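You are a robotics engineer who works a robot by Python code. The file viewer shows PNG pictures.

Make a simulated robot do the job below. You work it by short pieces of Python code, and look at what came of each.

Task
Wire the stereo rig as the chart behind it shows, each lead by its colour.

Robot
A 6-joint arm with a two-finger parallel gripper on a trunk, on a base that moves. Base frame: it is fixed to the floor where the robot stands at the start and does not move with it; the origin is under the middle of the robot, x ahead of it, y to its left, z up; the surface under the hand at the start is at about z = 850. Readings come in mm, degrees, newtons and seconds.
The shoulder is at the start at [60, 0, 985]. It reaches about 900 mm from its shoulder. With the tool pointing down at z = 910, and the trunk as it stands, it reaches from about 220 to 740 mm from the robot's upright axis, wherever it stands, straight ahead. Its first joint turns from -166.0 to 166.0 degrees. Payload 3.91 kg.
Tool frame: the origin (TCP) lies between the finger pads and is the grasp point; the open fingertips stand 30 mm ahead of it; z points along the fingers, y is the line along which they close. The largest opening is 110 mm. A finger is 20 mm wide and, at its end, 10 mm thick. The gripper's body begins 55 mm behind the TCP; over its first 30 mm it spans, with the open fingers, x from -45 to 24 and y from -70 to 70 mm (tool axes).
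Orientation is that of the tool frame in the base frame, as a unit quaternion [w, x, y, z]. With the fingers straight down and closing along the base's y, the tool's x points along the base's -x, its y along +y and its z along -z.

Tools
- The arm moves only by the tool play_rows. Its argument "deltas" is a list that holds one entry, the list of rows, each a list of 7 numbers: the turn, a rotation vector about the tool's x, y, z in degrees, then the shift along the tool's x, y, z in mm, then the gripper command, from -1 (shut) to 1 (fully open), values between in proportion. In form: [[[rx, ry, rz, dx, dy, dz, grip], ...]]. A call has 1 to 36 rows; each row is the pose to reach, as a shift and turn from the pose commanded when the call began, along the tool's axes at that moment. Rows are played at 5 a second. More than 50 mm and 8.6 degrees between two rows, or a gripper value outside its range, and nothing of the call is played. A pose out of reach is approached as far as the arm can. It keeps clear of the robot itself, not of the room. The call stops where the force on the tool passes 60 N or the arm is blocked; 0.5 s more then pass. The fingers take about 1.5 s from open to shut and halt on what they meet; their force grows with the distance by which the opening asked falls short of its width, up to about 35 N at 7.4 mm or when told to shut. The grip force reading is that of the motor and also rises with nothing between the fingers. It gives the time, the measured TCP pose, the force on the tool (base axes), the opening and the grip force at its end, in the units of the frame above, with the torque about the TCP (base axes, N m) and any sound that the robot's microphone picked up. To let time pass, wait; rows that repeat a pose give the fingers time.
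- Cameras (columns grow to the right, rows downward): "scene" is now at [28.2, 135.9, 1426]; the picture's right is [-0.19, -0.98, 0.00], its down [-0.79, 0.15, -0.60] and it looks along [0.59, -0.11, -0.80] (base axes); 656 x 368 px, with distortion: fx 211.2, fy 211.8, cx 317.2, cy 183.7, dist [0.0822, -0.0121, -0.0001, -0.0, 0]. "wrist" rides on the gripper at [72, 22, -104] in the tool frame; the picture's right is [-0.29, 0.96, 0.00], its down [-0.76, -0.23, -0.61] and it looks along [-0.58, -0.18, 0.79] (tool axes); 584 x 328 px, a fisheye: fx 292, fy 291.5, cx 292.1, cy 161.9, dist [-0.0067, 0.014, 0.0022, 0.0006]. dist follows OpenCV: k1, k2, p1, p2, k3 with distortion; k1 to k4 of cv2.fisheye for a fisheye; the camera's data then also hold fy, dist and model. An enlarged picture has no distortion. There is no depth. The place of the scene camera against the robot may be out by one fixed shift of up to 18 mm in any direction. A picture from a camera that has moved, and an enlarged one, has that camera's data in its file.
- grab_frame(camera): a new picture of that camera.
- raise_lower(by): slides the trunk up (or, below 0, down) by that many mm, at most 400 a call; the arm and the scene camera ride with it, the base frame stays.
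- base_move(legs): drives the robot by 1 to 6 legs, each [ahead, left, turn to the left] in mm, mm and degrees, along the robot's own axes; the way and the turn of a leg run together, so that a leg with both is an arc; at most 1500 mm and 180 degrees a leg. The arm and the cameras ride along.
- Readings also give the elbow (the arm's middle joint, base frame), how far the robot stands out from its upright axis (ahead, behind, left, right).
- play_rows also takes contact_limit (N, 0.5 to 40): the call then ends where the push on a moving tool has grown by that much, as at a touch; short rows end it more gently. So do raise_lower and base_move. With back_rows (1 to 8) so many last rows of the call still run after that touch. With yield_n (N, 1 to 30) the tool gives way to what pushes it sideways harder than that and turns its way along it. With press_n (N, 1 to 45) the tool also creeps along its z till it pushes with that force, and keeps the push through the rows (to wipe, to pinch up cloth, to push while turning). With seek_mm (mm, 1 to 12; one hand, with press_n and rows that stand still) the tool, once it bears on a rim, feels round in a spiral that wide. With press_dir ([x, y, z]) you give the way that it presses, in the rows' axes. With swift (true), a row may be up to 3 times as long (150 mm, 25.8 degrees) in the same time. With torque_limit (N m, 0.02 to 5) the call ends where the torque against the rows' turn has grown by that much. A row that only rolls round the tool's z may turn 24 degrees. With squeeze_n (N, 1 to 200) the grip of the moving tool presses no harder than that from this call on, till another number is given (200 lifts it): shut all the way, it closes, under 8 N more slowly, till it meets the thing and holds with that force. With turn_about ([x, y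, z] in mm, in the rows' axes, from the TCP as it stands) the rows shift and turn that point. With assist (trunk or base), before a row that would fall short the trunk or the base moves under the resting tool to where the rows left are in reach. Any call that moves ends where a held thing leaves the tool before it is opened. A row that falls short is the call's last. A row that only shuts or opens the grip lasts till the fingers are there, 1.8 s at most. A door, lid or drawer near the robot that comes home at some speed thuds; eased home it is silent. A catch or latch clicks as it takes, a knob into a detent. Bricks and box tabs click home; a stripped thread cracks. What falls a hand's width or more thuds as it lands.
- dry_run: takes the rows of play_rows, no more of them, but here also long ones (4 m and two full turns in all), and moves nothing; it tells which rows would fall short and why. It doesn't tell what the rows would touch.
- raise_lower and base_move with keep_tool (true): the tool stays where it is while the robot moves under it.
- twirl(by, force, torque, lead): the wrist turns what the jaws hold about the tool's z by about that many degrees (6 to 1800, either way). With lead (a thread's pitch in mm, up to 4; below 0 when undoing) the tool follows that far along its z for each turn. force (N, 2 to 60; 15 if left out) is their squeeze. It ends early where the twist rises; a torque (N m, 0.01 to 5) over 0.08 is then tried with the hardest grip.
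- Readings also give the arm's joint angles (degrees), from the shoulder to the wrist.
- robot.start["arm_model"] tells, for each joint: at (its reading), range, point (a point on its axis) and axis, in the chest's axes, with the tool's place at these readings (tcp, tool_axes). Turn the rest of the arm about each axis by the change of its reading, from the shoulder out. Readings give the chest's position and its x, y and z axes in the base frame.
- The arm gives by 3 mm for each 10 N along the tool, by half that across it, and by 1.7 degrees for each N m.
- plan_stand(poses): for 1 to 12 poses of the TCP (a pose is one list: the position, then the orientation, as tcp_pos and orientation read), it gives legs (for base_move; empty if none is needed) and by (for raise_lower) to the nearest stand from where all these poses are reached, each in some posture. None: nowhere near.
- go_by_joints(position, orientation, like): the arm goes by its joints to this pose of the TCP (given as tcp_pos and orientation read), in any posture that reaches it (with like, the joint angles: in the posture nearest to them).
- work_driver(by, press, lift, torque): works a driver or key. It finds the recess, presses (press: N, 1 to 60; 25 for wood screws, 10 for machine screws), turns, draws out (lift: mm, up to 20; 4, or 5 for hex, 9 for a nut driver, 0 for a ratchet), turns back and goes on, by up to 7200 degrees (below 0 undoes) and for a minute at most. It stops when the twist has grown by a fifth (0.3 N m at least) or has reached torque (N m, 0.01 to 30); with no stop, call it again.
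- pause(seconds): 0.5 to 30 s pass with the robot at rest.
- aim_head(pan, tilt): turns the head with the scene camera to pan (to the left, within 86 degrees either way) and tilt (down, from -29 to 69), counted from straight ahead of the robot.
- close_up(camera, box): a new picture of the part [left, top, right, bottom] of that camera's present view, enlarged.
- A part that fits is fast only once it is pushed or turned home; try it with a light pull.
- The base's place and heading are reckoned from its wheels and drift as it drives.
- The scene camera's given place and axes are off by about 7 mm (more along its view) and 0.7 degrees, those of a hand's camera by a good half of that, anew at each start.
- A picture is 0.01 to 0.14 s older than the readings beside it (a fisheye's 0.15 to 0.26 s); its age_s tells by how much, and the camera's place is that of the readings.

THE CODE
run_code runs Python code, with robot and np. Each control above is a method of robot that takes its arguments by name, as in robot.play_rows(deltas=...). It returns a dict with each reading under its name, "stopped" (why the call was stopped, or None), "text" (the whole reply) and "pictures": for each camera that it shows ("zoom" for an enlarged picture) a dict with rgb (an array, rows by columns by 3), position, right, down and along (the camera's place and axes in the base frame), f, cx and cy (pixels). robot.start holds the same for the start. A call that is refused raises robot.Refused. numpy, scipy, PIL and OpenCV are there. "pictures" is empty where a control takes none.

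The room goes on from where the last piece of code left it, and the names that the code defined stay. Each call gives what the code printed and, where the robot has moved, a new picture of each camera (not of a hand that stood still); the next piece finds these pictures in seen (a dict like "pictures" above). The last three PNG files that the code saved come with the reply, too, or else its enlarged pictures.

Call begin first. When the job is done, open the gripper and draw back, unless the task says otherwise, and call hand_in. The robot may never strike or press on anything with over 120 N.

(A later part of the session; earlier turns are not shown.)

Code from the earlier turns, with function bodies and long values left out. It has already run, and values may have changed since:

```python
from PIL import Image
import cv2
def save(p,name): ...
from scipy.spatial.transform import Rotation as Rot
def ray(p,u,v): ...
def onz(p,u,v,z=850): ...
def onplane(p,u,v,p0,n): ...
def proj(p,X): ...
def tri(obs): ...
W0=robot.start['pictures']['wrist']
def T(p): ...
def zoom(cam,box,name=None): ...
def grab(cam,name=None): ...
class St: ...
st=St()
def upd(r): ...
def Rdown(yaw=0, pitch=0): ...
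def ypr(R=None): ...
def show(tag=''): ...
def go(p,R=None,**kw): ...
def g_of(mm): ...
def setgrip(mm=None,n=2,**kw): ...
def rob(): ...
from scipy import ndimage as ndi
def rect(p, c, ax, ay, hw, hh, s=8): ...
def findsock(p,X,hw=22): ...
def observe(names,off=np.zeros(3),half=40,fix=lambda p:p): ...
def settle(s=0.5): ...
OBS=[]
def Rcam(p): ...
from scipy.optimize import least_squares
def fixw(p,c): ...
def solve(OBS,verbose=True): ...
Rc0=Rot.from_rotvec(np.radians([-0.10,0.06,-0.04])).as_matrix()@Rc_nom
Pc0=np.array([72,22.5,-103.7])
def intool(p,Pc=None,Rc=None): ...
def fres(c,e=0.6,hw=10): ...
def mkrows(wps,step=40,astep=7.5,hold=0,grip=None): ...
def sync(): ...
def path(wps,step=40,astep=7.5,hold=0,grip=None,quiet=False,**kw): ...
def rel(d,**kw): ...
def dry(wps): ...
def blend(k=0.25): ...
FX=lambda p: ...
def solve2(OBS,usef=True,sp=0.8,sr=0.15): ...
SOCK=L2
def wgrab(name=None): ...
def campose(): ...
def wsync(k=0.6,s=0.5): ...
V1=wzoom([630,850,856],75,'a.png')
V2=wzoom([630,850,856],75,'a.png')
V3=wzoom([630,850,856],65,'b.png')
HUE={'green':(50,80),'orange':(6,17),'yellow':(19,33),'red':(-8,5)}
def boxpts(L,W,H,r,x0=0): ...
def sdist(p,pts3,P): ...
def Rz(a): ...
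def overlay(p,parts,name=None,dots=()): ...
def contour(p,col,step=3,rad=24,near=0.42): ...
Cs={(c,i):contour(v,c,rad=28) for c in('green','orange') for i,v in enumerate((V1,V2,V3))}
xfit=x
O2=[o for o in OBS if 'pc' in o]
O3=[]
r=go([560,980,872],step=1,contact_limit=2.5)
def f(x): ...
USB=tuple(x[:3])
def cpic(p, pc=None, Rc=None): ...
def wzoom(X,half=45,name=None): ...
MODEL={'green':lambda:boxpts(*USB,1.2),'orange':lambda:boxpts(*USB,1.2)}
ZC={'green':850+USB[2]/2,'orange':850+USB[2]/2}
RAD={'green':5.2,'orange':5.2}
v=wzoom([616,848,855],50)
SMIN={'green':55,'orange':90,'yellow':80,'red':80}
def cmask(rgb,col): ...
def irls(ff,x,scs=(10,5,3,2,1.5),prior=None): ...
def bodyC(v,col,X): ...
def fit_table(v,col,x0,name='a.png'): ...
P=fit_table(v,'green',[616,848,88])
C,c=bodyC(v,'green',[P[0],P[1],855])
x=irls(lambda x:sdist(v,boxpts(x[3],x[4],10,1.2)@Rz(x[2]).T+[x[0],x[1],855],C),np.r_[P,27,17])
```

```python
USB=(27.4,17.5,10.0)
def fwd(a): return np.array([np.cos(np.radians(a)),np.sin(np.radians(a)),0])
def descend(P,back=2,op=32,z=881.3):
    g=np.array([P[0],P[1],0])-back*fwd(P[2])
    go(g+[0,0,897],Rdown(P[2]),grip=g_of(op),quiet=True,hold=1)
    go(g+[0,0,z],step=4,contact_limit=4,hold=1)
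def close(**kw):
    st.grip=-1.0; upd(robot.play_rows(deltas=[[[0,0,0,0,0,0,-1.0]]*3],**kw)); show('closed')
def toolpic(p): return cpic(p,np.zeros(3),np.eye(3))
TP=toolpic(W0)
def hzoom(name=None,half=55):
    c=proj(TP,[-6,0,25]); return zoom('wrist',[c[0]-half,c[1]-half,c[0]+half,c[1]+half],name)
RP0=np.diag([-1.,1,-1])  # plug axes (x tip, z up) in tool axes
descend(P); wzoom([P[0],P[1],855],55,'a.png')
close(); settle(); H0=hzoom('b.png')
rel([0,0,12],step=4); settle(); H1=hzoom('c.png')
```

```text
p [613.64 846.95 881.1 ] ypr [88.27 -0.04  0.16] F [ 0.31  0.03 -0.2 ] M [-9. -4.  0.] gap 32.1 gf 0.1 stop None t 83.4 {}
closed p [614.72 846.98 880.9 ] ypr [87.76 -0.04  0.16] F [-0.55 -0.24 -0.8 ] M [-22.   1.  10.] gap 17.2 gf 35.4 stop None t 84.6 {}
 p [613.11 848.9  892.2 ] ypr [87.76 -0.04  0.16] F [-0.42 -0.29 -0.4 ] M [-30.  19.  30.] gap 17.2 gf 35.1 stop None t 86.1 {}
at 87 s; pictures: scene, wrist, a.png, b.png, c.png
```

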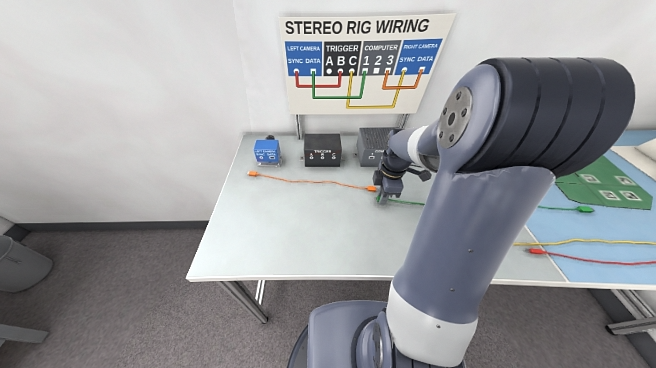

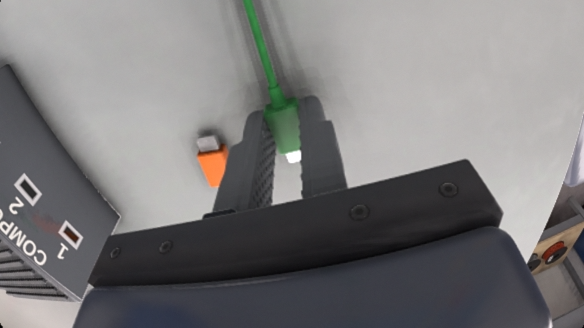

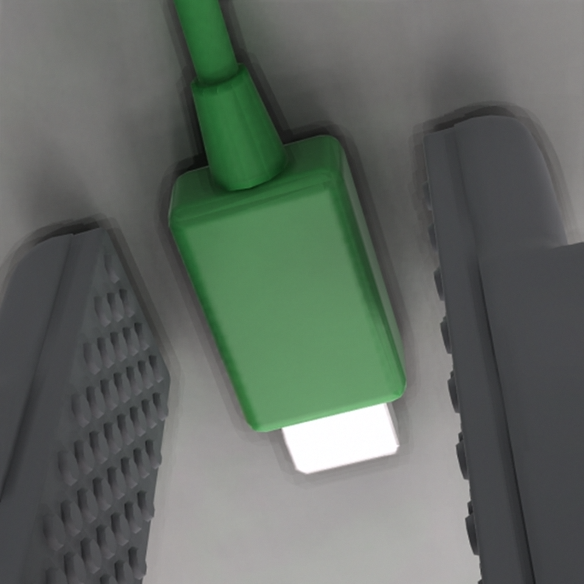

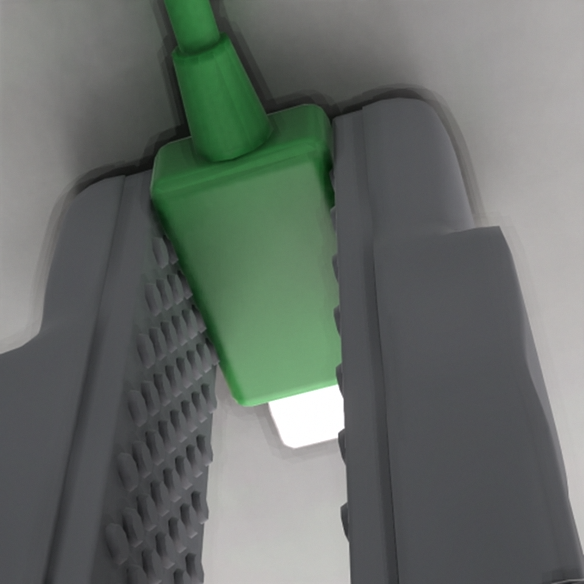

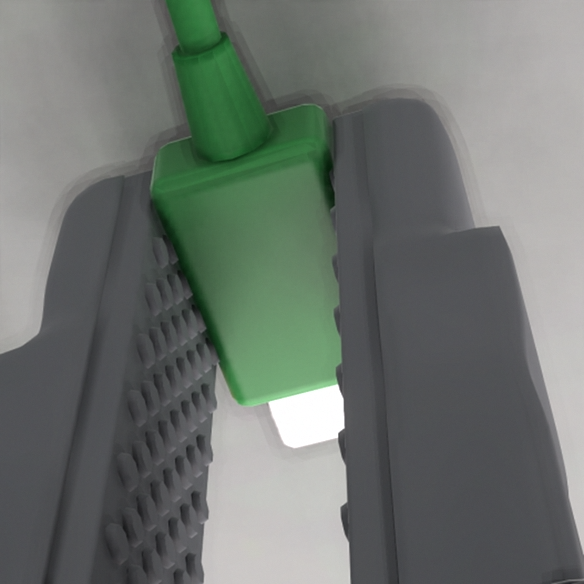

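```python
Hg=H1
path([([590,870,900],Rdown(100)),([470,1010,900],Rdown(115))],step=15)
go([455,1150,900],Rdown(95),step=15)
```

```text
p [ 469.01 1008.89  899.3 ] ypr [115.15   0.08   0.24] F [ 0.34  0.48 -0.4 ] M [ -5. -13.  10.] gap 17.2 gf 35.1 stop None t 90.3 {}
 p [ 452.63 1148.82  899.8 ] ypr [95.14  0.25 -0.04] F [-0.13  0.05  0.  ] M [ -3.  31. -20.] gap 17.2 gf 34.8 stop None t 92.9 {}
at 93 s; pictures: scene, wrist
```

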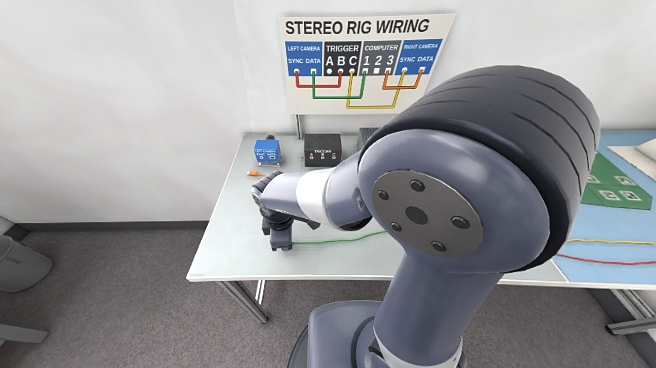

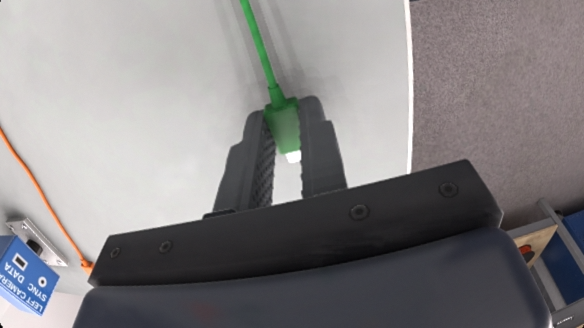

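```python
go([470,1310,895],Rdown(88),step=15); print(wsync(0.3))
go([470,1310,881.5],step=3,contact_limit=3)
setgrip(34,n=2)
rel([0,0,50],quiet=True)
path([([520,1000,1000],Rdown(30)),([560,620,1000],Rdown(0))])
```

```text
p [ 467.58 1308.17  893.6 ] ypr [88.43  0.16  0.04] F [1.   0.22 0.3 ] M [  5.  13. -30.] gap 17.2 gf 35.2 stop None t 95.7 {}
[-0.95 -0.27 -1.74]
 p [ 469.28 1310.01  881.8 ] ypr [88.43  0.16  0.04] F [ 0.67 -0.03 -0.9 ] M [-31.  -3.   0.] gap 17.2 gf 35.2 stop None t 97.5 {}
grip p [ 468.95 1309.76  881.6 ] ypr [88.43  0.06  0.1 ] F [ 1.23  0.43 -0.3 ] M [ 26. -10. -10.] gap 33.8 gf 0.0 stop None t 98.5 {}
 p [ 557.74  618.75 1000.5 ] ypr [ 0.31 -0.07 -0.25] F [0.04 0.89 1.3 ] M [ -6. -36.  30.] gap 33.8 gf 0.1 stop None t 104.4 {}
at 104 s; pictures: scene, wrist
```

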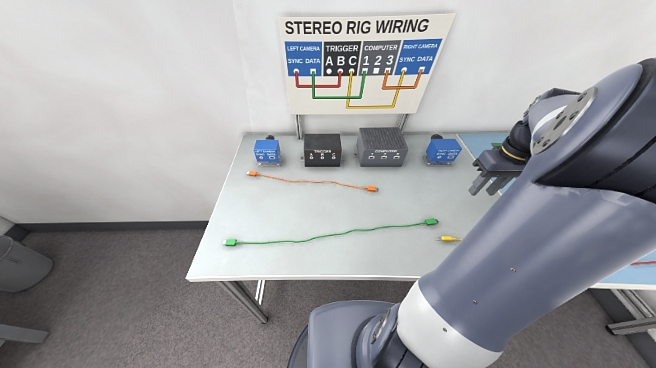

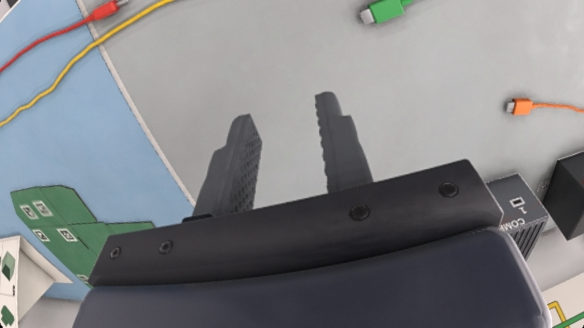

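```python
Sa=zoom('scene',[235,130,355,200],'a.png'); Sb=zoom('scene',[350,125,470,195],'b.png'); Sc=zoom('scene',[205,195,475,285],'c.png')
path([([640,800,960],Rdown(-60)),([670,872,905],Rdown(-100))],grip=g_of(40)); print(wsync(0.3))
v=wzoom([669.5,869,855],50); P=fit_table(v,'orange',[669.5,869,-100],'d.png')
Image.fromarray(np.vstack([Sa['rgb'],Sb['rgb']])).save('e.png'); save(Sc,'f.png')
```

```text
p [668.45 871.61 905.4 ] ypr [-99.94   0.05  -0.16] F [0.52 0.56 0.7 ] M [-17.  14. -20.] gap 39.8 gf 0.1 stop None t 108.4 {}
[-1.89 -0.4   1.88]
plug [670.37 869.42 -99.22] med res px 1.36
at 109 s; pictures: scene, wrist, d.png, e.png, f.png
```

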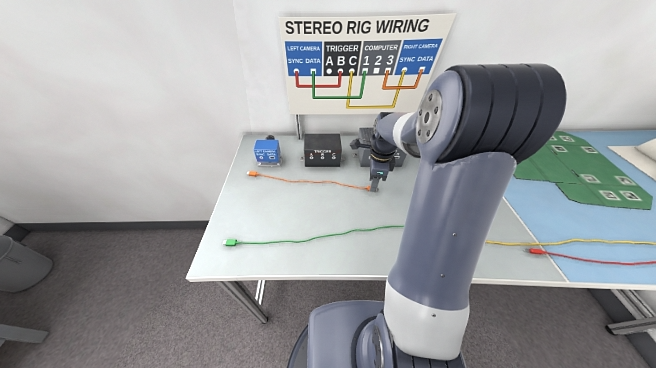

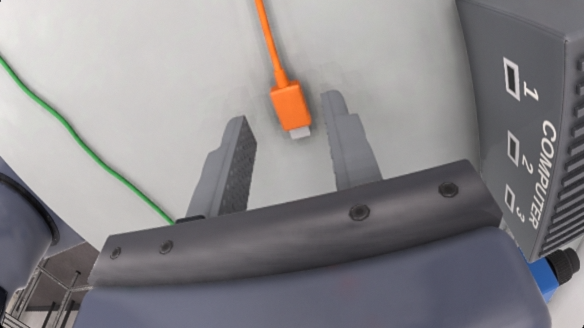

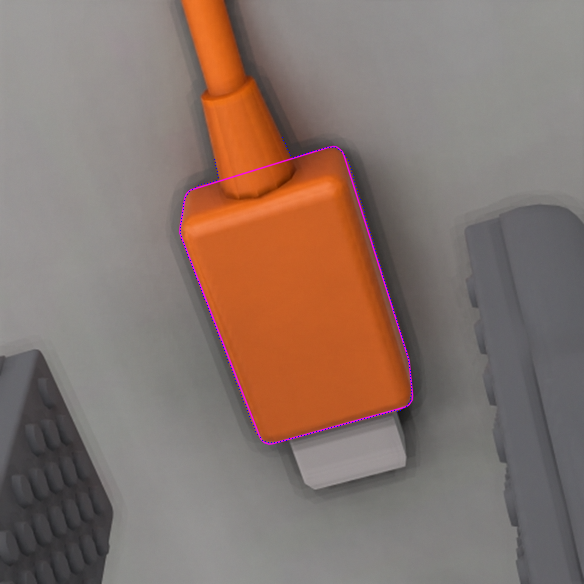

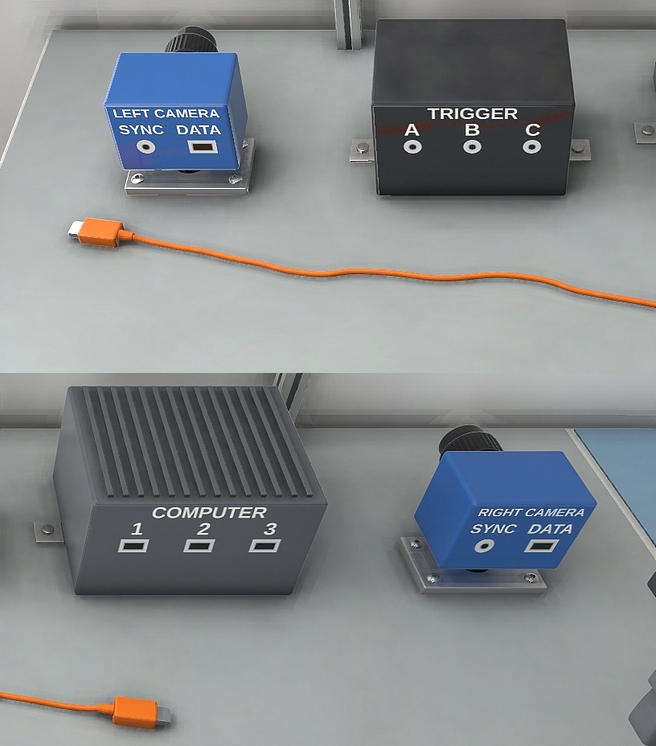

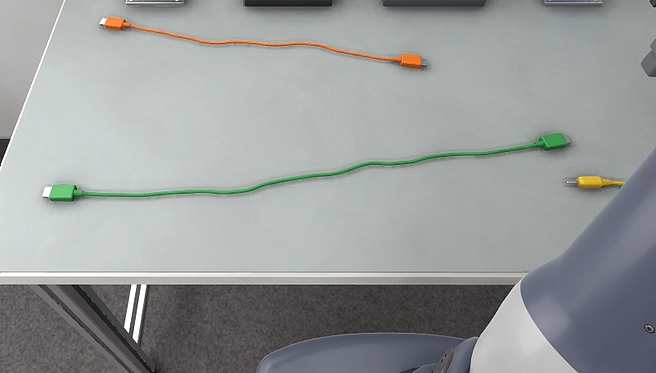

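```python
corr=[(Sa,146,147,SOCK['LS']),(Sa,202,147,SOCK['LD']),(Sa,412,147,SOCK['A']),(Sa,472,147,SOCK['B']),(Sa,532,147,SOCK['C']),(Sb,133,173,SOCK['1']),(Sb,199,173,SOCK['2']),(Sb,264,173,SOCK['3']),(Sb,484,173,SOCK['RS']),(Sb,541,173,SOCK['RD']),(Sb,135,338,[670,869.2,855]),(Sc,411,61,[670,869.2,855]),(Sc,62,192,[470,1312,855])]
s=least_squares(lambda c:np.r_[np.concatenate([(proj(fixw(p,c),X)-[u,v_])*800/p['f'] for p,u,v_,X in corr]),c[:3]/15,c[3:]/1],np.zeros(6)); SCAL=s.x; print(SCAL,np.abs(s.fun).max())
SX=lambda p:fixw(p,SCAL)
print('greenR',onz(SX(Sc),554,141,855),'yellowL',onz(SX(Sc),591,182,855),'edge',onz(SX(Sc),200,272),onz(SX(Sc),500,272),'left',onz(SX(Sc),30,85))
def fit_hand(h,col,x0=(-2,26.3),name='b.png',zs=0.4):
    v=toolpic(h); B=MODEL[col]()
    C,c=bodyC(v,col,[x0[0],0,x0[1]])
    # drop points along the near finger
    fing=proj(v,[[10,st.gap/2-0.3,30],[10,st.gap/2-0.3,0]]); d=fing[1]-fing[0]; nrm=np.array([d[1],-d[0]])/np.linalg.norm(d)
    if nrm[0]<0: nrm=-nrm
    C=C[(C-fing[0])@nrm<-12]
    def pose(x): return np.array([x[0],x[3],x[1]]),RP0@Rot.from_euler('ZY',[x[4],-x[2]],degrees=True).as_matrix()
    def ff(x):
        p,R=pose(x); return sdist(v,B@R.T+p,C)
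    x=irls(ff,[x0[0],x0[1],0,0,0],prior=lambda x:np.array([(x[1]-x0[1])/zs,x[2]/1.0,x[3]/0.5,x[4]/0.7])*8)
    p,R=pose(x); im=overlay(v,[B@R.T+p,TONGUE[col]()@R.T+p])
    for a_,b_ in C.astype(int): im[b_,a_]=(0,0,255)
    if name: Image.fromarray(im).save(name)
    print('hand x,z,pitch(up),y,yaw',x,'res',np.median(np.abs(ff(x))).round(2))
    return p,R
TONGUE={c:(lambda:boxpts(10,12,4.5,0.8,x0=USB[0]/2+5)) for c in('green','orange')}
TIP={'green':USB[0]/2+10,'orange':USB[0]/2+10}
descend(P); close(); rel([0,0,25],step=5); settle(); H=hzoom()
hp,hR=fit_hand(H,'orange'); fit_hand(Hg,'green',name='c.png')
```

```text
[-6.63 11.79 -1.99 -0.12  0.17  0.07] 0.7858016640937653
greenR [536.99 712.22 855.  ] yellowL [480.46 688.36 855.  ] edge [ 379.76 1143.34  850.  ] [378.64 824.16 850.  ] left [ 631.95 1400.63  850.  ]
 p [668.92 871.05 880.8 ] ypr [-99.33   0.01   0.26] F [0.83 0.59 0.6 ] M [13. -5. 30.] gap 31.7 gf 0.0 stop None t 110.7 {}
closed p [670.48 869.99 880.9 ] ypr [-99.33   0.11   0.2 ] F [-0.05 -0.13 -0.5 ] M [-12.  27.  10.] gap 16.7 gf 35.4 stop None t 111.9 {}
 p [669.28 871.22 905.7 ] ypr [-99.33   0.11   0.2 ] F [ 0.02  0.45 -0.1 ] M [-59. -15. -10.] gap 16.7 gf 35.4 stop None t 113.3 {}
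hand x,z,pitch(up),y,yaw [-2.31 26.34  0.01  0.28  0.1 ] res 0.93
hand x,z,pitch(up),y,yaw [-1.6  26.23  0.24 -0.03  0.01] res 1.09
at 114 s; pictures: scene, wrist, b.png, c.png
```

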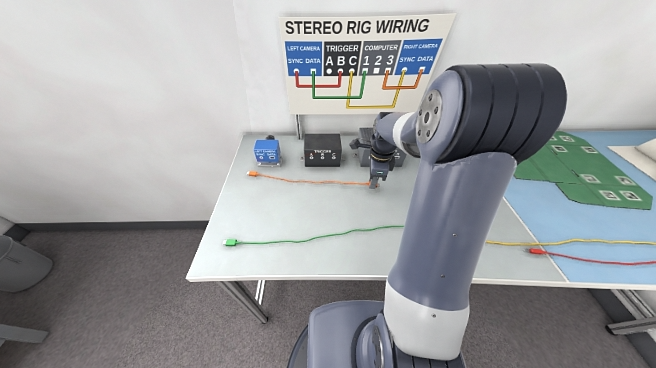

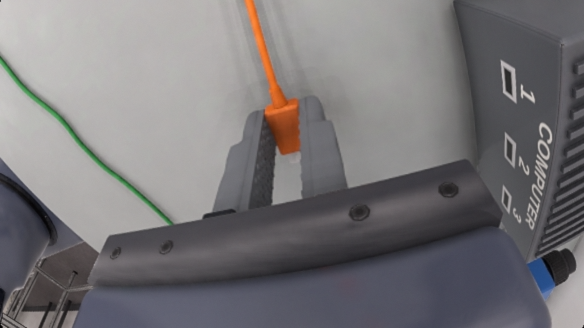

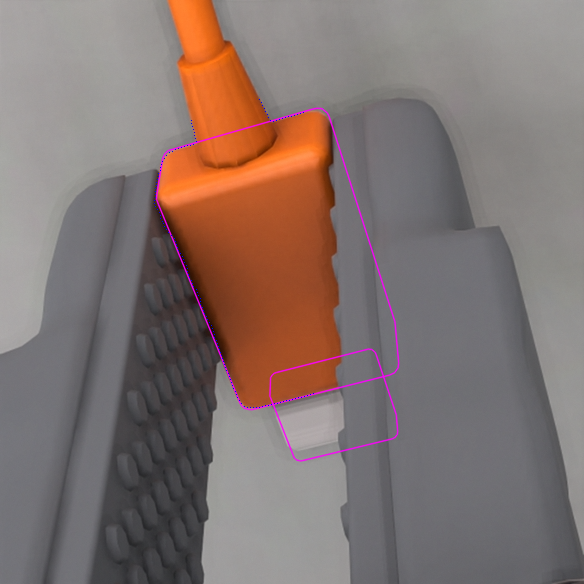

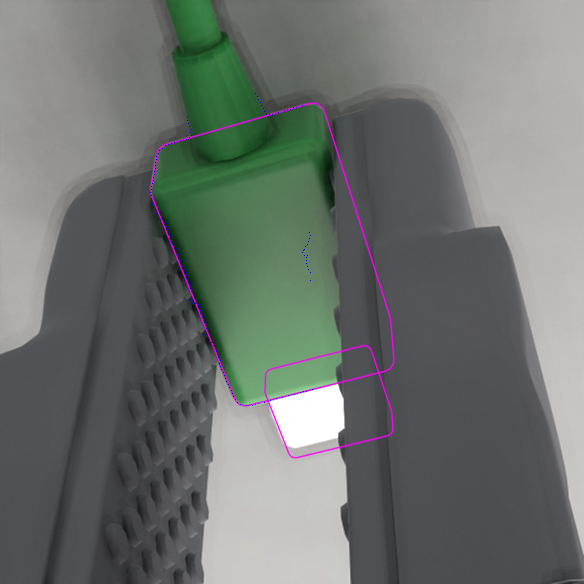

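```python
TONGUE={c:(lambda:boxpts(9.3,12,4.5,0.8,x0=USB[0]/2+4.65)) for c in('green','orange')}
TIP={'green':USB[0]/2+9.3,'orange':USB[0]/2+9.3}
def tiptool(col): return hp+hR@np.array([TIP[col],0,0])
def tcp_for(nm,col,d,R=None):
    R=Rdown(-0.1) if R is None else R
    return SOCK[nm]-[d,0,0]-R@tiptool(col)
def face_view(nm,name='a.png',half=50):
    X=SOCK[nm]; z=wzoom(X,half)
    im,G=rect(z,X,[0,-1,0],[0,0,-1],18,14,16); im=im.copy(); h,w=im.shape[:2]; c=np.array([w/2-.5,h/2-.5])
    if nm in('LD','RD','1','2','3'):
        for a_,b_ in((10,6.2),): cv2.rectangle(im,tuple((c-[a_*16,b_*16]).round().astype(int)),tuple((c+[a_*16,b_*16]).round().astype(int)),(255,0,255),1)
    else: cv2.circle(im,tuple(c.round().astype(int)),int(6.4*16),(255,0,255),1)
    cv2.drawMarker(im,tuple(c.round().astype(int)),(0,255,255),cv2.MARKER_CROSS,16,1)
    pad=np.zeros((584,w,3),np.uint8); pad[:h]=im
    Image.fromarray(np.hstack([z['rgb'],pad])).save(name); return z
tg=tcp_for('RD','orange',15); print(tg)
path([([675,700,920],Rdown(-80)),([700,590,tg[2]],Rdown(-30))],step=18,astep=6)
go(tg+[0,12,0],Rdown(-0.1),step=10,astep=5); print(wsync(0.3))
zf=face_view('RD')
```

```text
[744.19 571.89 925.71]
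 p [699.5  589.91 928.  ] ypr [-29.89   0.21  -0.15] F [-0.08  0.18  0.3 ] M [  9.   4. -30.] gap 16.7 gf 34.7 stop None t 118.6 {}
 p [744.66 582.   924.5 ] ypr [-0.05 -0.18  0.31] F [-0.15  0.59  0.1 ] M [ 36.  -6. -20.] gap 16.7 gf 34.8 stop None t 120.3 {}
[ 0.91  0.36 -0.93]
at 121 s; pictures: scene, wrist, a.png
```

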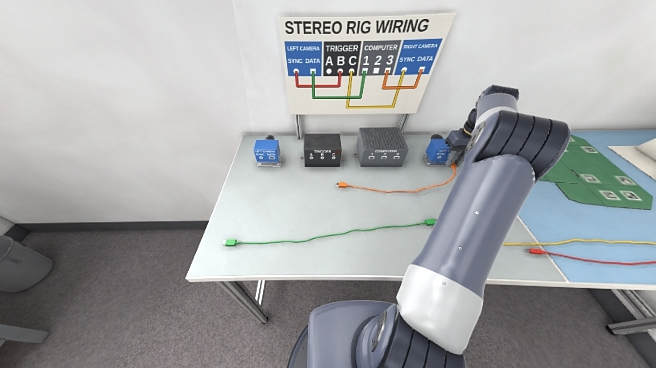

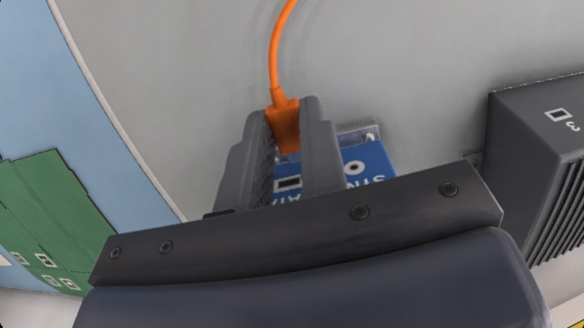

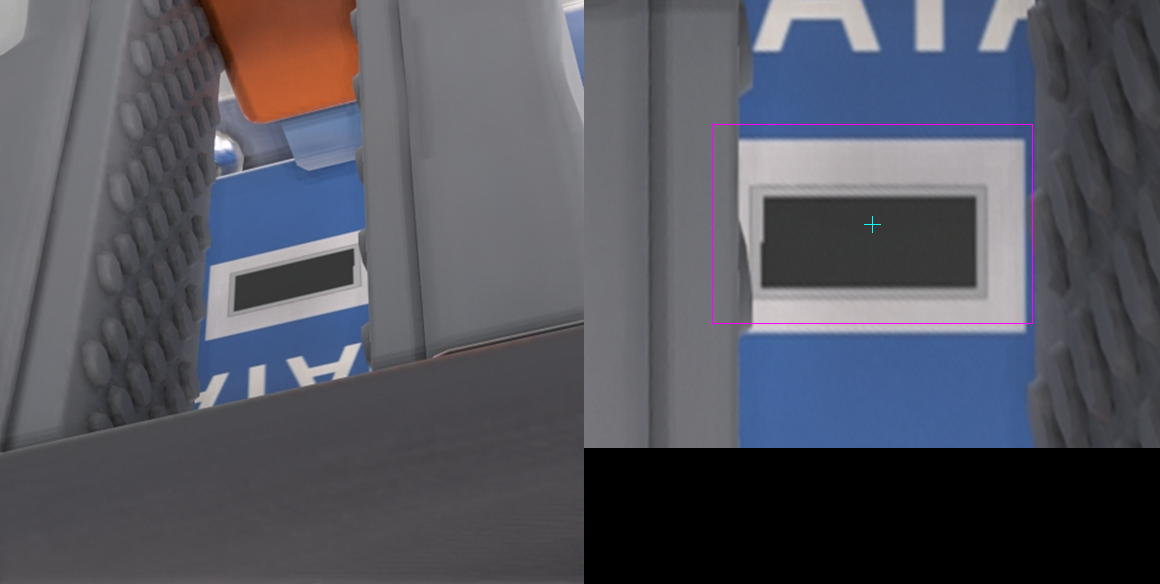

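```python
def depth(nm,col):
    p,R=campose(); return (p+R@tiptool(col))-SOCK[nm], (st.p+st.R@tiptool(col))-SOCK[nm]
adj=np.array([0,0.25,-0.4])
go(tcp_for('RD','orange',6)+adj,step=4,hold=1); settle(); print(depth('RD','orange'))
r=go(tcp_for('RD','orange',-5)+adj,step=1,contact_limit=6); settle(); show(); print(depth('RD','orange')); hzoom('a.png')
```

```text
p [752.09 570.63 926.2 ] ypr [-0.05 -0.05  0.22] F [ 0.53 -0.2   0.7 ] M [ 26. -10.  10.] gap 16.7 gf 34.6 stop None t 122.1 {}
(array([-6.98, -0.77, -0.47]), array([-7.03, -1.09,  0.27]))
SYNC stopped in row 7: the force on the tool changed by as much as was asked; the commanded pose now lies on the row's line, as far along as the tool got
 p [757.73 571.48 927.8 ] ypr [-0.05  0.09  0.14] F [-1.05 -0.35  1.6 ] M [ -7. -58. -20.] gap 16.7 gf 35.1 stop stopped in row 7: the force on the tool changed by as much as was asked; the commanded pose now lies on the row's line, as far along as the tool got t 124.5 {}
 p [757.73 571.48 927.8 ] ypr [-0.05  0.09  0.14] F [-0.01 -1.21  1.2 ] M [-37. -16. -20.] gap 16.7 gf 34.7 stop None t 125.0 {}
(array([-0.94,  0.2 ,  0.48]), array([-1.42, -0.32,  2.13]))
at 125 s; pictures: scene, wrist, a.png
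```

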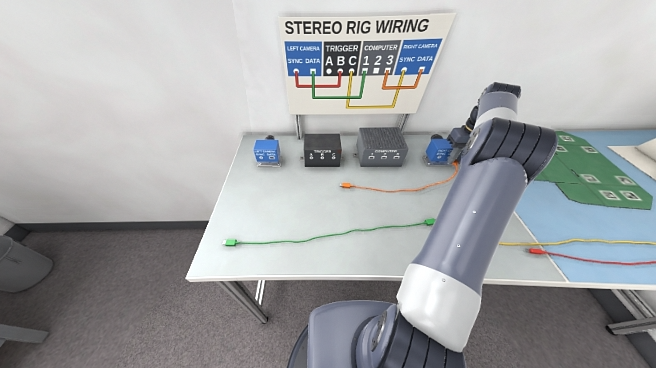

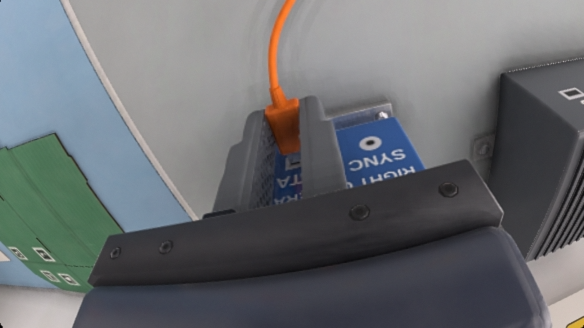

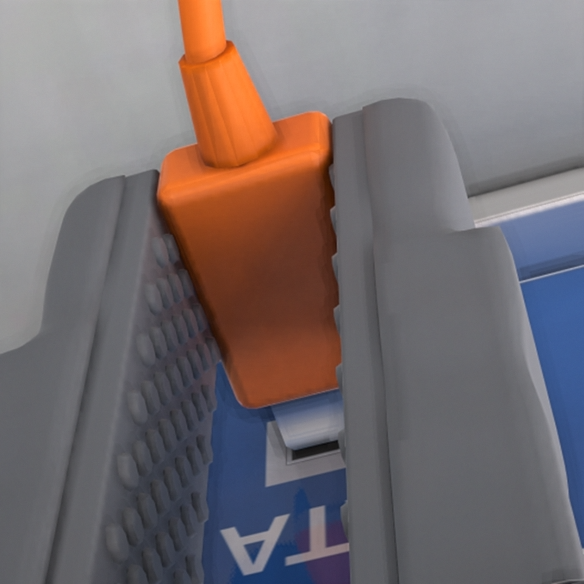

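```python
def stepin(n,d=(0.5,0,0),fmax=12):
    for i in range(n):
        row=[0,0,0]+[float(x) for x in st.Rc.T@np.array(d,float)]+[st.grip]
        r=upd(robot.play_rows(deltas=[[row]*4])); st.pc=st.pc+np.array(d,float)
        print(i,'pc',st.pc,'p',st.p,'F',st.F,'M',np.round(st.M*1000),r['stopped'],[l for l in r['text'].split('\n') if 'sound' in l or 'click' in l])
        if np.linalg.norm(st.F)>fmax: break
stepin(8)
hzoom('a.png')
```

```text
0 pc [758.23 571.48 927.8 ] p [757.73 571.48 927.8 ] F [-1.35 -1.14  2.5 ] M [-35. -70. -30.] None []
1 pc [758.73 571.48 927.8 ] p [759.19 571.15 926.3 ] F [-1.42 -0.74  2.6 ] M [-28. -34. -40.] None []
2 pc [759.23 571.48 927.8 ] p [759.19 571.15 926.3 ] F [-1.36 -1.37  2.5 ] M [ 34. -28. -50.] None []
3 pc [759.73 571.48 927.8 ] p [759.59 570.99 926.4 ] F [-2.65  0.8   3.3 ] M [  7. -41.  10.] None []
4 pc [760.23 571.48 927.8 ] p [758.68 571.8  927.3 ] F [-2.58 -0.59  2.6 ] M [-28. -34. -10.] None []
5 pc [760.73 571.48 927.8 ] p [760.82 571.43 926.9 ] F [-1.25  0.1   3.3 ] M [-45.   2. -30.] None []
6 pc [761.23 571.48 927.8 ] p [760.82 571.43 926.9 ] F [-3.13 -0.84  2.1 ] M [ -4.   9. -50.] None []
7 pc [761.73 571.48 927.8 ] p [761.08 571.32 927.  ] F [-4.82  0.27  2.5 ] M [ -6.  63. -20.] None []
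at 132 s; pictures: scene, wrist, a.png
```

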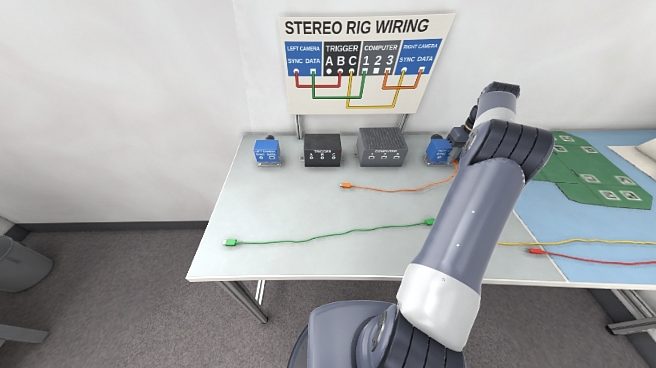

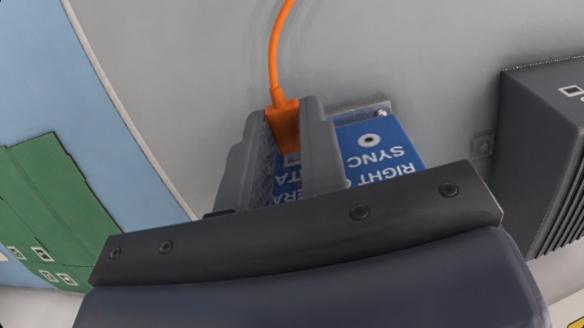

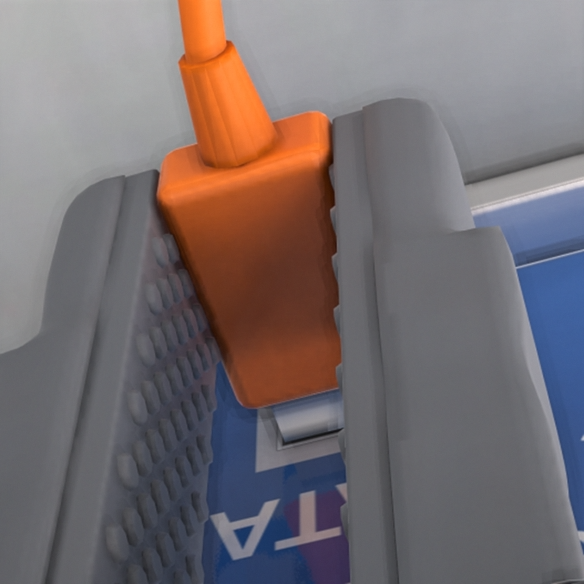

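```python
stepin(1,(0,0,0.8))
stepin(12,(0.7,0,0),fmax=15)
hzoom('a.png'); print(depth('RD','orange'))
```

```text
0 pc [761.73 571.48 928.6 ] p [761.04 571.42 927.  ] F [-1.68 -1.4   1.6 ] M [-56.  52. -70.] None []
0 pc [762.43 571.48 928.6 ] p [761.13 571.46 927.1 ] F [-3.82 -1.25  0.7 ] M [-43.  47. -50.] None []
1 pc [763.13 571.48 928.6 ] p [760.01 570.52 926.4 ] F [-6.7  -0.67 -0.1 ] M [ 18. 183. -60.] None []
2 pc [763.83 571.48 928.6 ] p [760.01 570.52 926.4 ] F [-6.2  -1.32  0.5 ] M [-28. 163. -50.] None []
3 pc [764.53 571.48 928.6 ] p [760.5  570.41 926.4 ] F [-8.23  0.08  0.8 ] M [ 44. 173. -10.] None []
4 pc [765.23 571.48 928.6 ] p [760.63 570.36 926.4 ] F [-7.58  1.57  1.  ] M [ 57. 167.  20.] None []
5 pc [765.93 571.48 928.6 ] p [761.81 570.66 927.4 ] F [-9.13  1.87  1.1 ] M [ 47. 240.  50.] None []
6 pc [766.63 571.48 928.6 ] p [762.03 570.65 927.4 ] F [-8.83  0.69  1.  ] M [ 55. 221.  20.] None []
7 pc [767.33 571.48 928.6 ] p [761.6 570.9 925.5] F [-9.29  1.47  1.  ] M [ 52. 253.   0.] None []
8 pc [768.03 571.48 928.6 ] p [761.82 570.89 925.5 ] F [-11.39   1.53   2.  ] M [ 73. 305.  20.] None []
9 pc [768.73 571.48 928.6 ] p [761.82 570.89 925.5 ] F [-11.9    1.19   0.9 ] M [ 49. 284.  30.] None []
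10 pc [769.43 571.48 928.6 ] p [766.16 571.71 927.5 ] F [-8.74  1.71  0.  ] M [ 78. 220.  60.] None []
11 pc [770.13 571.48 928.6 ] p [766.43 571.83 927.4 ] F [-9.13  0.12  1.6 ] M [-12. 224.  10.] None []
(array([ 7.5 ,  0.24, -0.01]), array([ 7.08, -0.11,  1.53]))
at 144 s; pictures: scene, wrist, a.png
```

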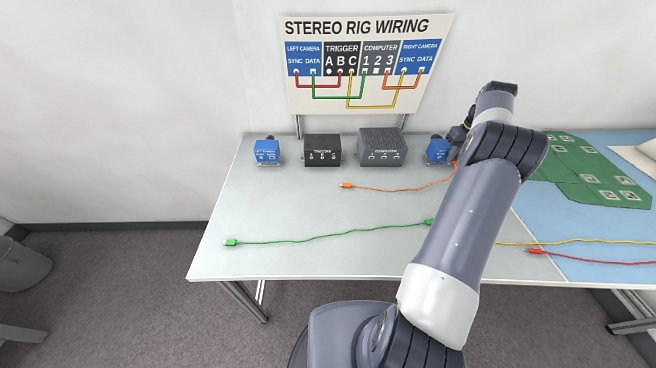

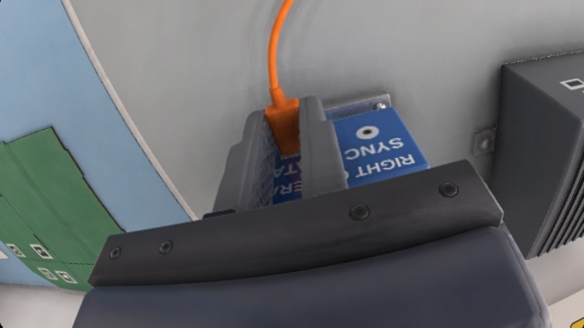

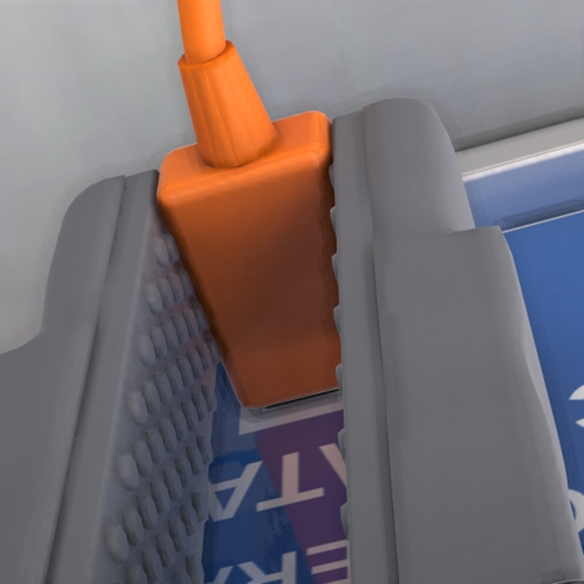

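```python
stepin(10,(0.8,0,0),fmax=20)
hzoom('a.png'); print(depth('RD','orange'))
```

```text
0 pc [770.93 571.48 928.6 ] p [765.97 570.64 926.8 ] F [-8.1  2.   0.9] M [ 55. 221.  50.] None []
1 pc [771.73 571.48 928.6 ] p [766.1  570.59 926.9 ] F [-11.24   1.92   0.5 ] M [ 45. 293.  80.] None []
2 pc [772.53 571.48 928.6 ] p [766.1  570.59 926.9 ] F [-11.55   1.89   1.7 ] M [ 51. 230.  70.] None []
3 pc [773.33 571.48 928.6 ] p [766.2  570.63 927.  ] F [-14.86   2.94   1.5 ] M [ 41. 302. 100.] None []
4 pc [774.13 571.48 928.6 ] p [766.24 570.54 927.  ] F [-17.75   3.3    0.8 ] M [ 60. 409.  90.] None []
5 pc [774.93 571.48 928.6 ] p [766.33 570.58 927.  ] F [-19.96   3.1    1.1 ] M [111. 442.  40.] None []
(array([8.28, 0.32, 2.25]), array([ 6.64, -1.27,  0.82]))
at 149 s; pictures: scene, wrist, a.png
```

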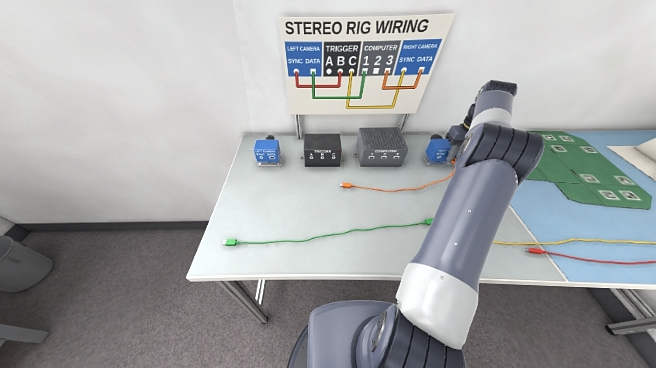

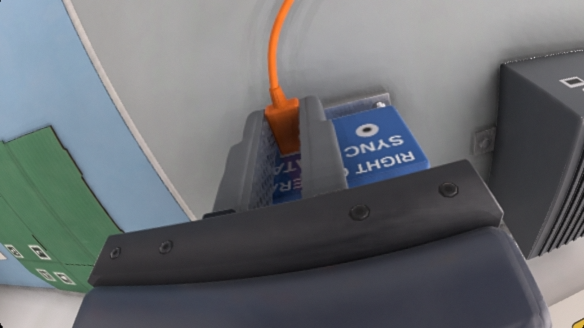

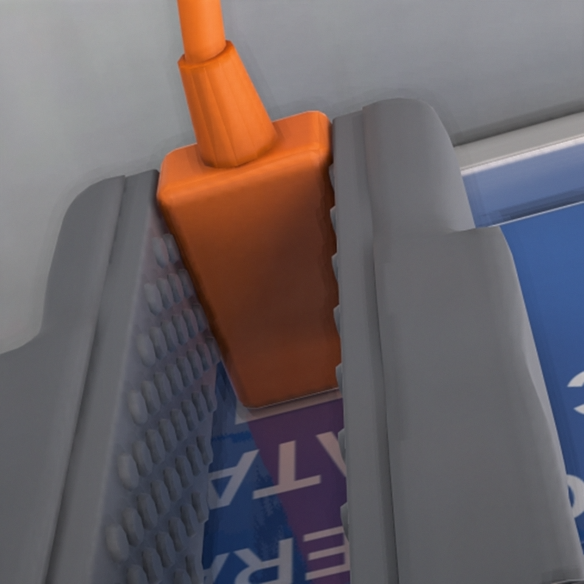

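```python
def ease(target=2.0,maxn=14):
    for i in range(maxn):
        d=-float(np.clip((target-st.F[0])*0.22,0.4,2.5))
        stepin(1,(d,0,0),fmax=99)
        if st.F[0]>target-0.7: break
ease(2.5)
hzoom('a.png')
```

```text
0 pc [772.43 571.48 928.6 ] p [766.2  570.63 926.9 ] F [-12.27   0.81   1.2 ] M [ 40. 280.  50.] None []
0 pc [769.93 571.48 928.6 ] p [766.06 570.69 926.8 ] F [-8.2  -0.24  0.7 ] M [-46. 154.  10.] None []
0 pc [767.57 571.48 928.6 ] p [765.8  570.79 926.6 ] F [-0.54 -1.99 -0.8 ] M [-41.  -7. -60.] None []
0 pc [766.9  571.48 928.6 ] p [765.8  570.79 926.6 ] F [-0.6  -2.34 -0.6 ] M [-53.  20. -60.] None []
0 pc [766.22 571.48 928.6 ] p [765.67 570.84 926.6 ] F [ 2.04 -3.14 -0.8 ] M [-35. -70. -60.] None []
at 154 s; pictures: scene, wrist, a.png
```

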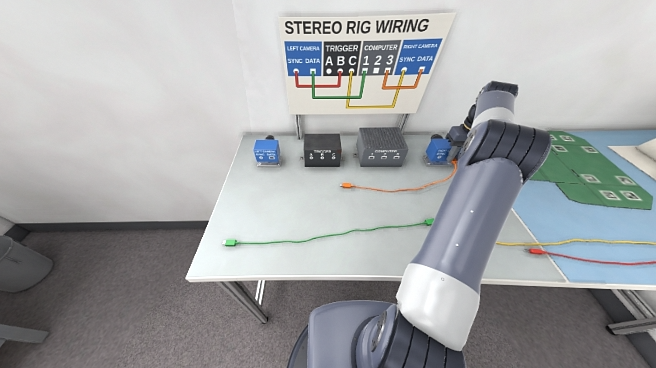

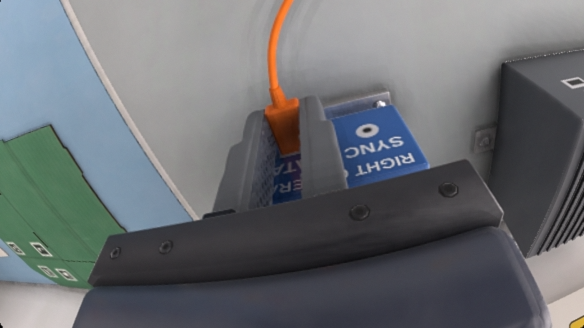

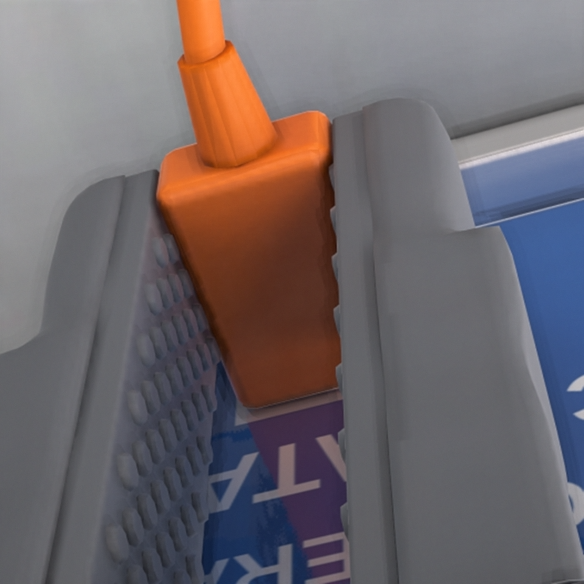

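```python
def release(op=26):
    stepin(1,(0.8,0,0),fmax=99)
    setgrip(op,n=2)
    rel([-2,0,25],step=6,quiet=True); rel([-10,0,25],step=15)
release()
go([735,620,965],Rdown(-35,15),grip=g_of(70)); print(wsync(0.5))
wzoom(SOCK['RD']-[15,0,0],45,'a.png')
```

```text
0 pc [767.02 571.48 928.6 ] p [765.67 570.84 926.6 ] F [ 3.19 -2.52 -1.5 ] M [-65. -51. -40.] None []
grip p [765.68 571.06 926.7 ] ypr [-0.16  0.16 -0.2 ] F [-0.26 -0.66  0.2 ] M [  1.  22. -20.] gap 25.8 gf 0.1 stop None t 155.4 {}
 p [753.88 572.52 977.  ] ypr [-0.16  0.3  -0.29] F [-0.73 -0.32 -0.1 ] M [-23. -21.  20.] gap 25.8 gf 0.1 stop None t 157.5 {}
 p [733.25 621.67 962.5 ] ypr [-35.27  14.99  -0.09] F [-0.45  0.02  0.  ] M [ 1. 22. 50.] gap 70.2 gf 0.0 stop None t 159.0 {}
[-0.77  1.31 -1.59]
at 160 s; pictures: scene, wrist, a.png
```

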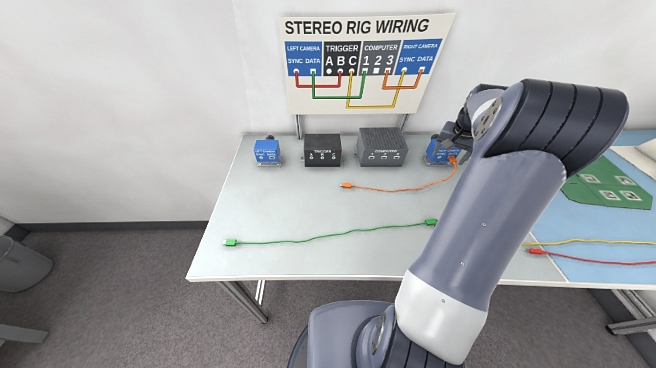

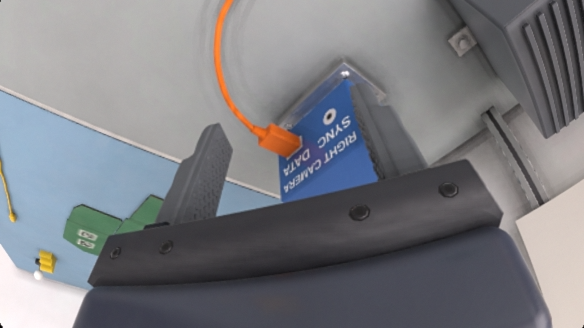

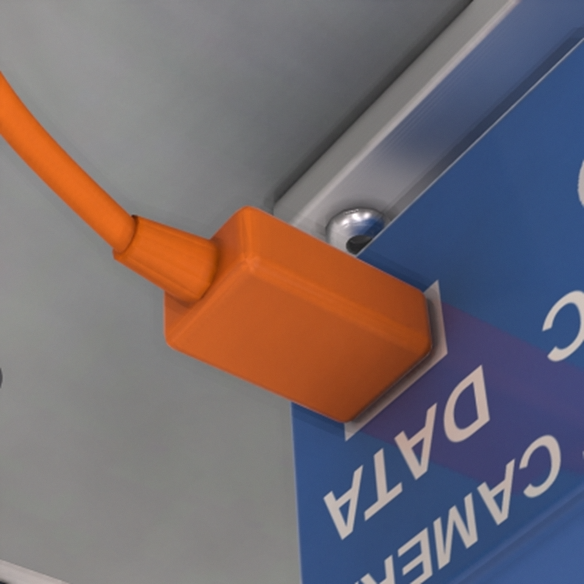

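```python
S=SX(grab('scene')); a_=onz(S,341,185,855); b_=onz(S,353,187,855); c_=onz(S,346.5,186,855); print(a_,b_,c_)
yw=np.degrees(np.arctan2(*(a_-b_)[[1,0]])); print(yw)
path([([690,700,1000],Rdown(0,0)),([680,900,970],Rdown(60)),([c_[0],c_[1]-2,910],Rdown(yw))],grip=g_of(40)); print(wsync(0.5))
v=wzoom(c_,55); P=fit_table(v,'orange',[c_[0],c_[1],yw],'a.png')
```

```text
[687.81 975.98 855.  ] [678.15 933.83 855.  ] [682.96 956.59 855.  ]
77.10169266061004
 p [682.04 953.39 907.1 ] ypr [77.08 -0.05 -0.1 ] F [ 0.56 -0.52  0.  ] M [50. 11. 20.] gap 40.2 gf 0.2 stop None t 164.0 {}
[ 1.   -0.96 -1.68]
plug [686.71 955.87  83.8 ] med res px 1.67
at 165 s; pictures: scene, wrist, a.png
```

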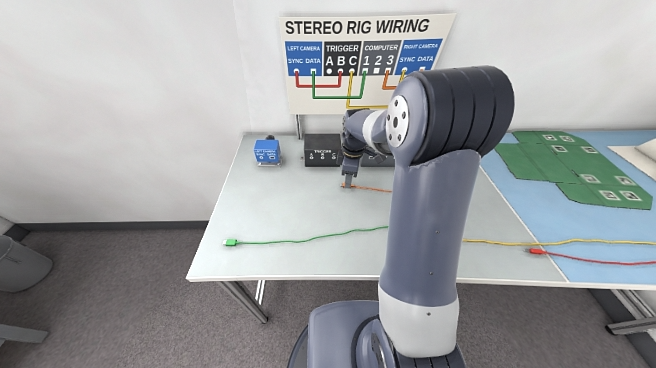

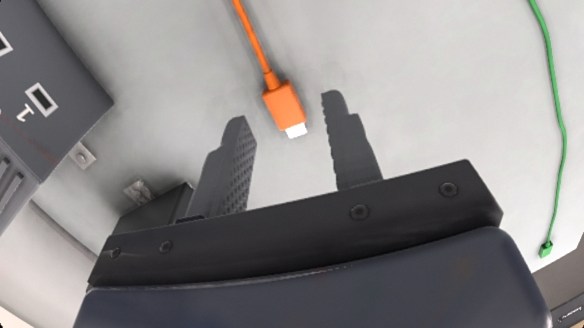

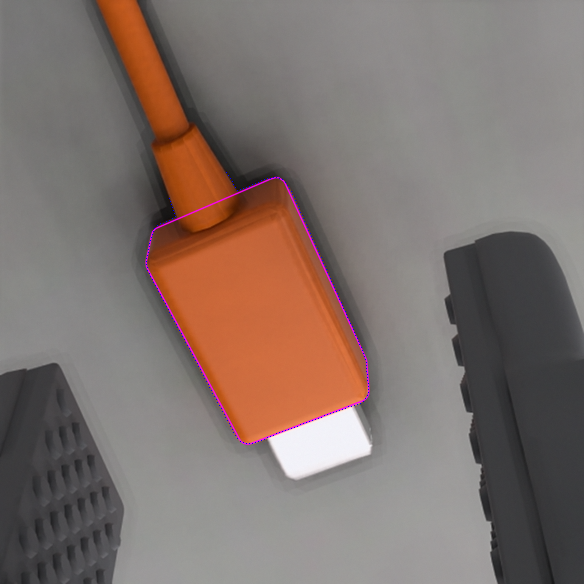

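```python
def pick(P,col,**kw):
    global hp,hR
    descend(P,**kw); wsync(0.3,s=0.5)
    go(st.pc*[1,1,0]+[0,0,kw.get('z',881.3)],quiet=True,hold=1)
    close(); rel([0,0,25],step=5,quiet=True); settle(); show()
    hp,hR=fit_hand(hzoom(),col,x0=(-kw.get('back',2),kw.get('z',881.3)-ZC[col]))
pick(P,'orange')
tg=tcp_for('3','orange',15); print(tg)
path([([690,920,920],Rdown(35)),([715,840,tg[2]],Rdown(5))],step=15,astep=6)
go(tg+[0,12,0],Rdown(-0.1),step=12,astep=5); print(wsync(0.4))
zf=face_view('3')
```

```text
p [685.82 953.75 880.5 ] ypr [83.7  -0.1   0.06] F [ 0.74 -0.44 -0.3 ] M [11. 49.  0.] gap 32.0 gf 0.0 stop None t 166.6 {}
closed p [685.53 954.17 880.9 ] ypr [83.7  -0.1   0.06] F [-0.18 -0.08  0.3 ] M [13. -5. 20.] gap 16.7 gf 35.1 stop None t 168.8 {}
 p [685.52 953.94 904.6 ] ypr [83.7  -0.1   0.06] F [-0.17  0.14  0.3 ] M [-4.  9. 20.] gap 16.7 gf 35.3 stop None t 170.6 {}
hand x,z,pitch(up),y,yaw [-0.66 26.27  0.16 -0.08  0.09] res 0.84
[746.2  766.41 925.74]
 p [714.4  837.91 923.8 ] ypr [ 5.1   0.24 -0.08] F [0.38 0.39 0.  ] M [18.  8.  0.] gap 16.7 gf 35.6 stop None t 174.2 {}
 p [745.14 777.05 924.8 ] ypr [ 0.06  0.32 -0.4 ] F [ 0.21 -0.23  0.5 ] M [ 6. 36. 20.] gap 16.7 gf 34.7 stop None t 175.7 {}
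[-1.53 -0.17 -0.73]
at 176 s; pictures: scene, wrist, b.png, a.png
```

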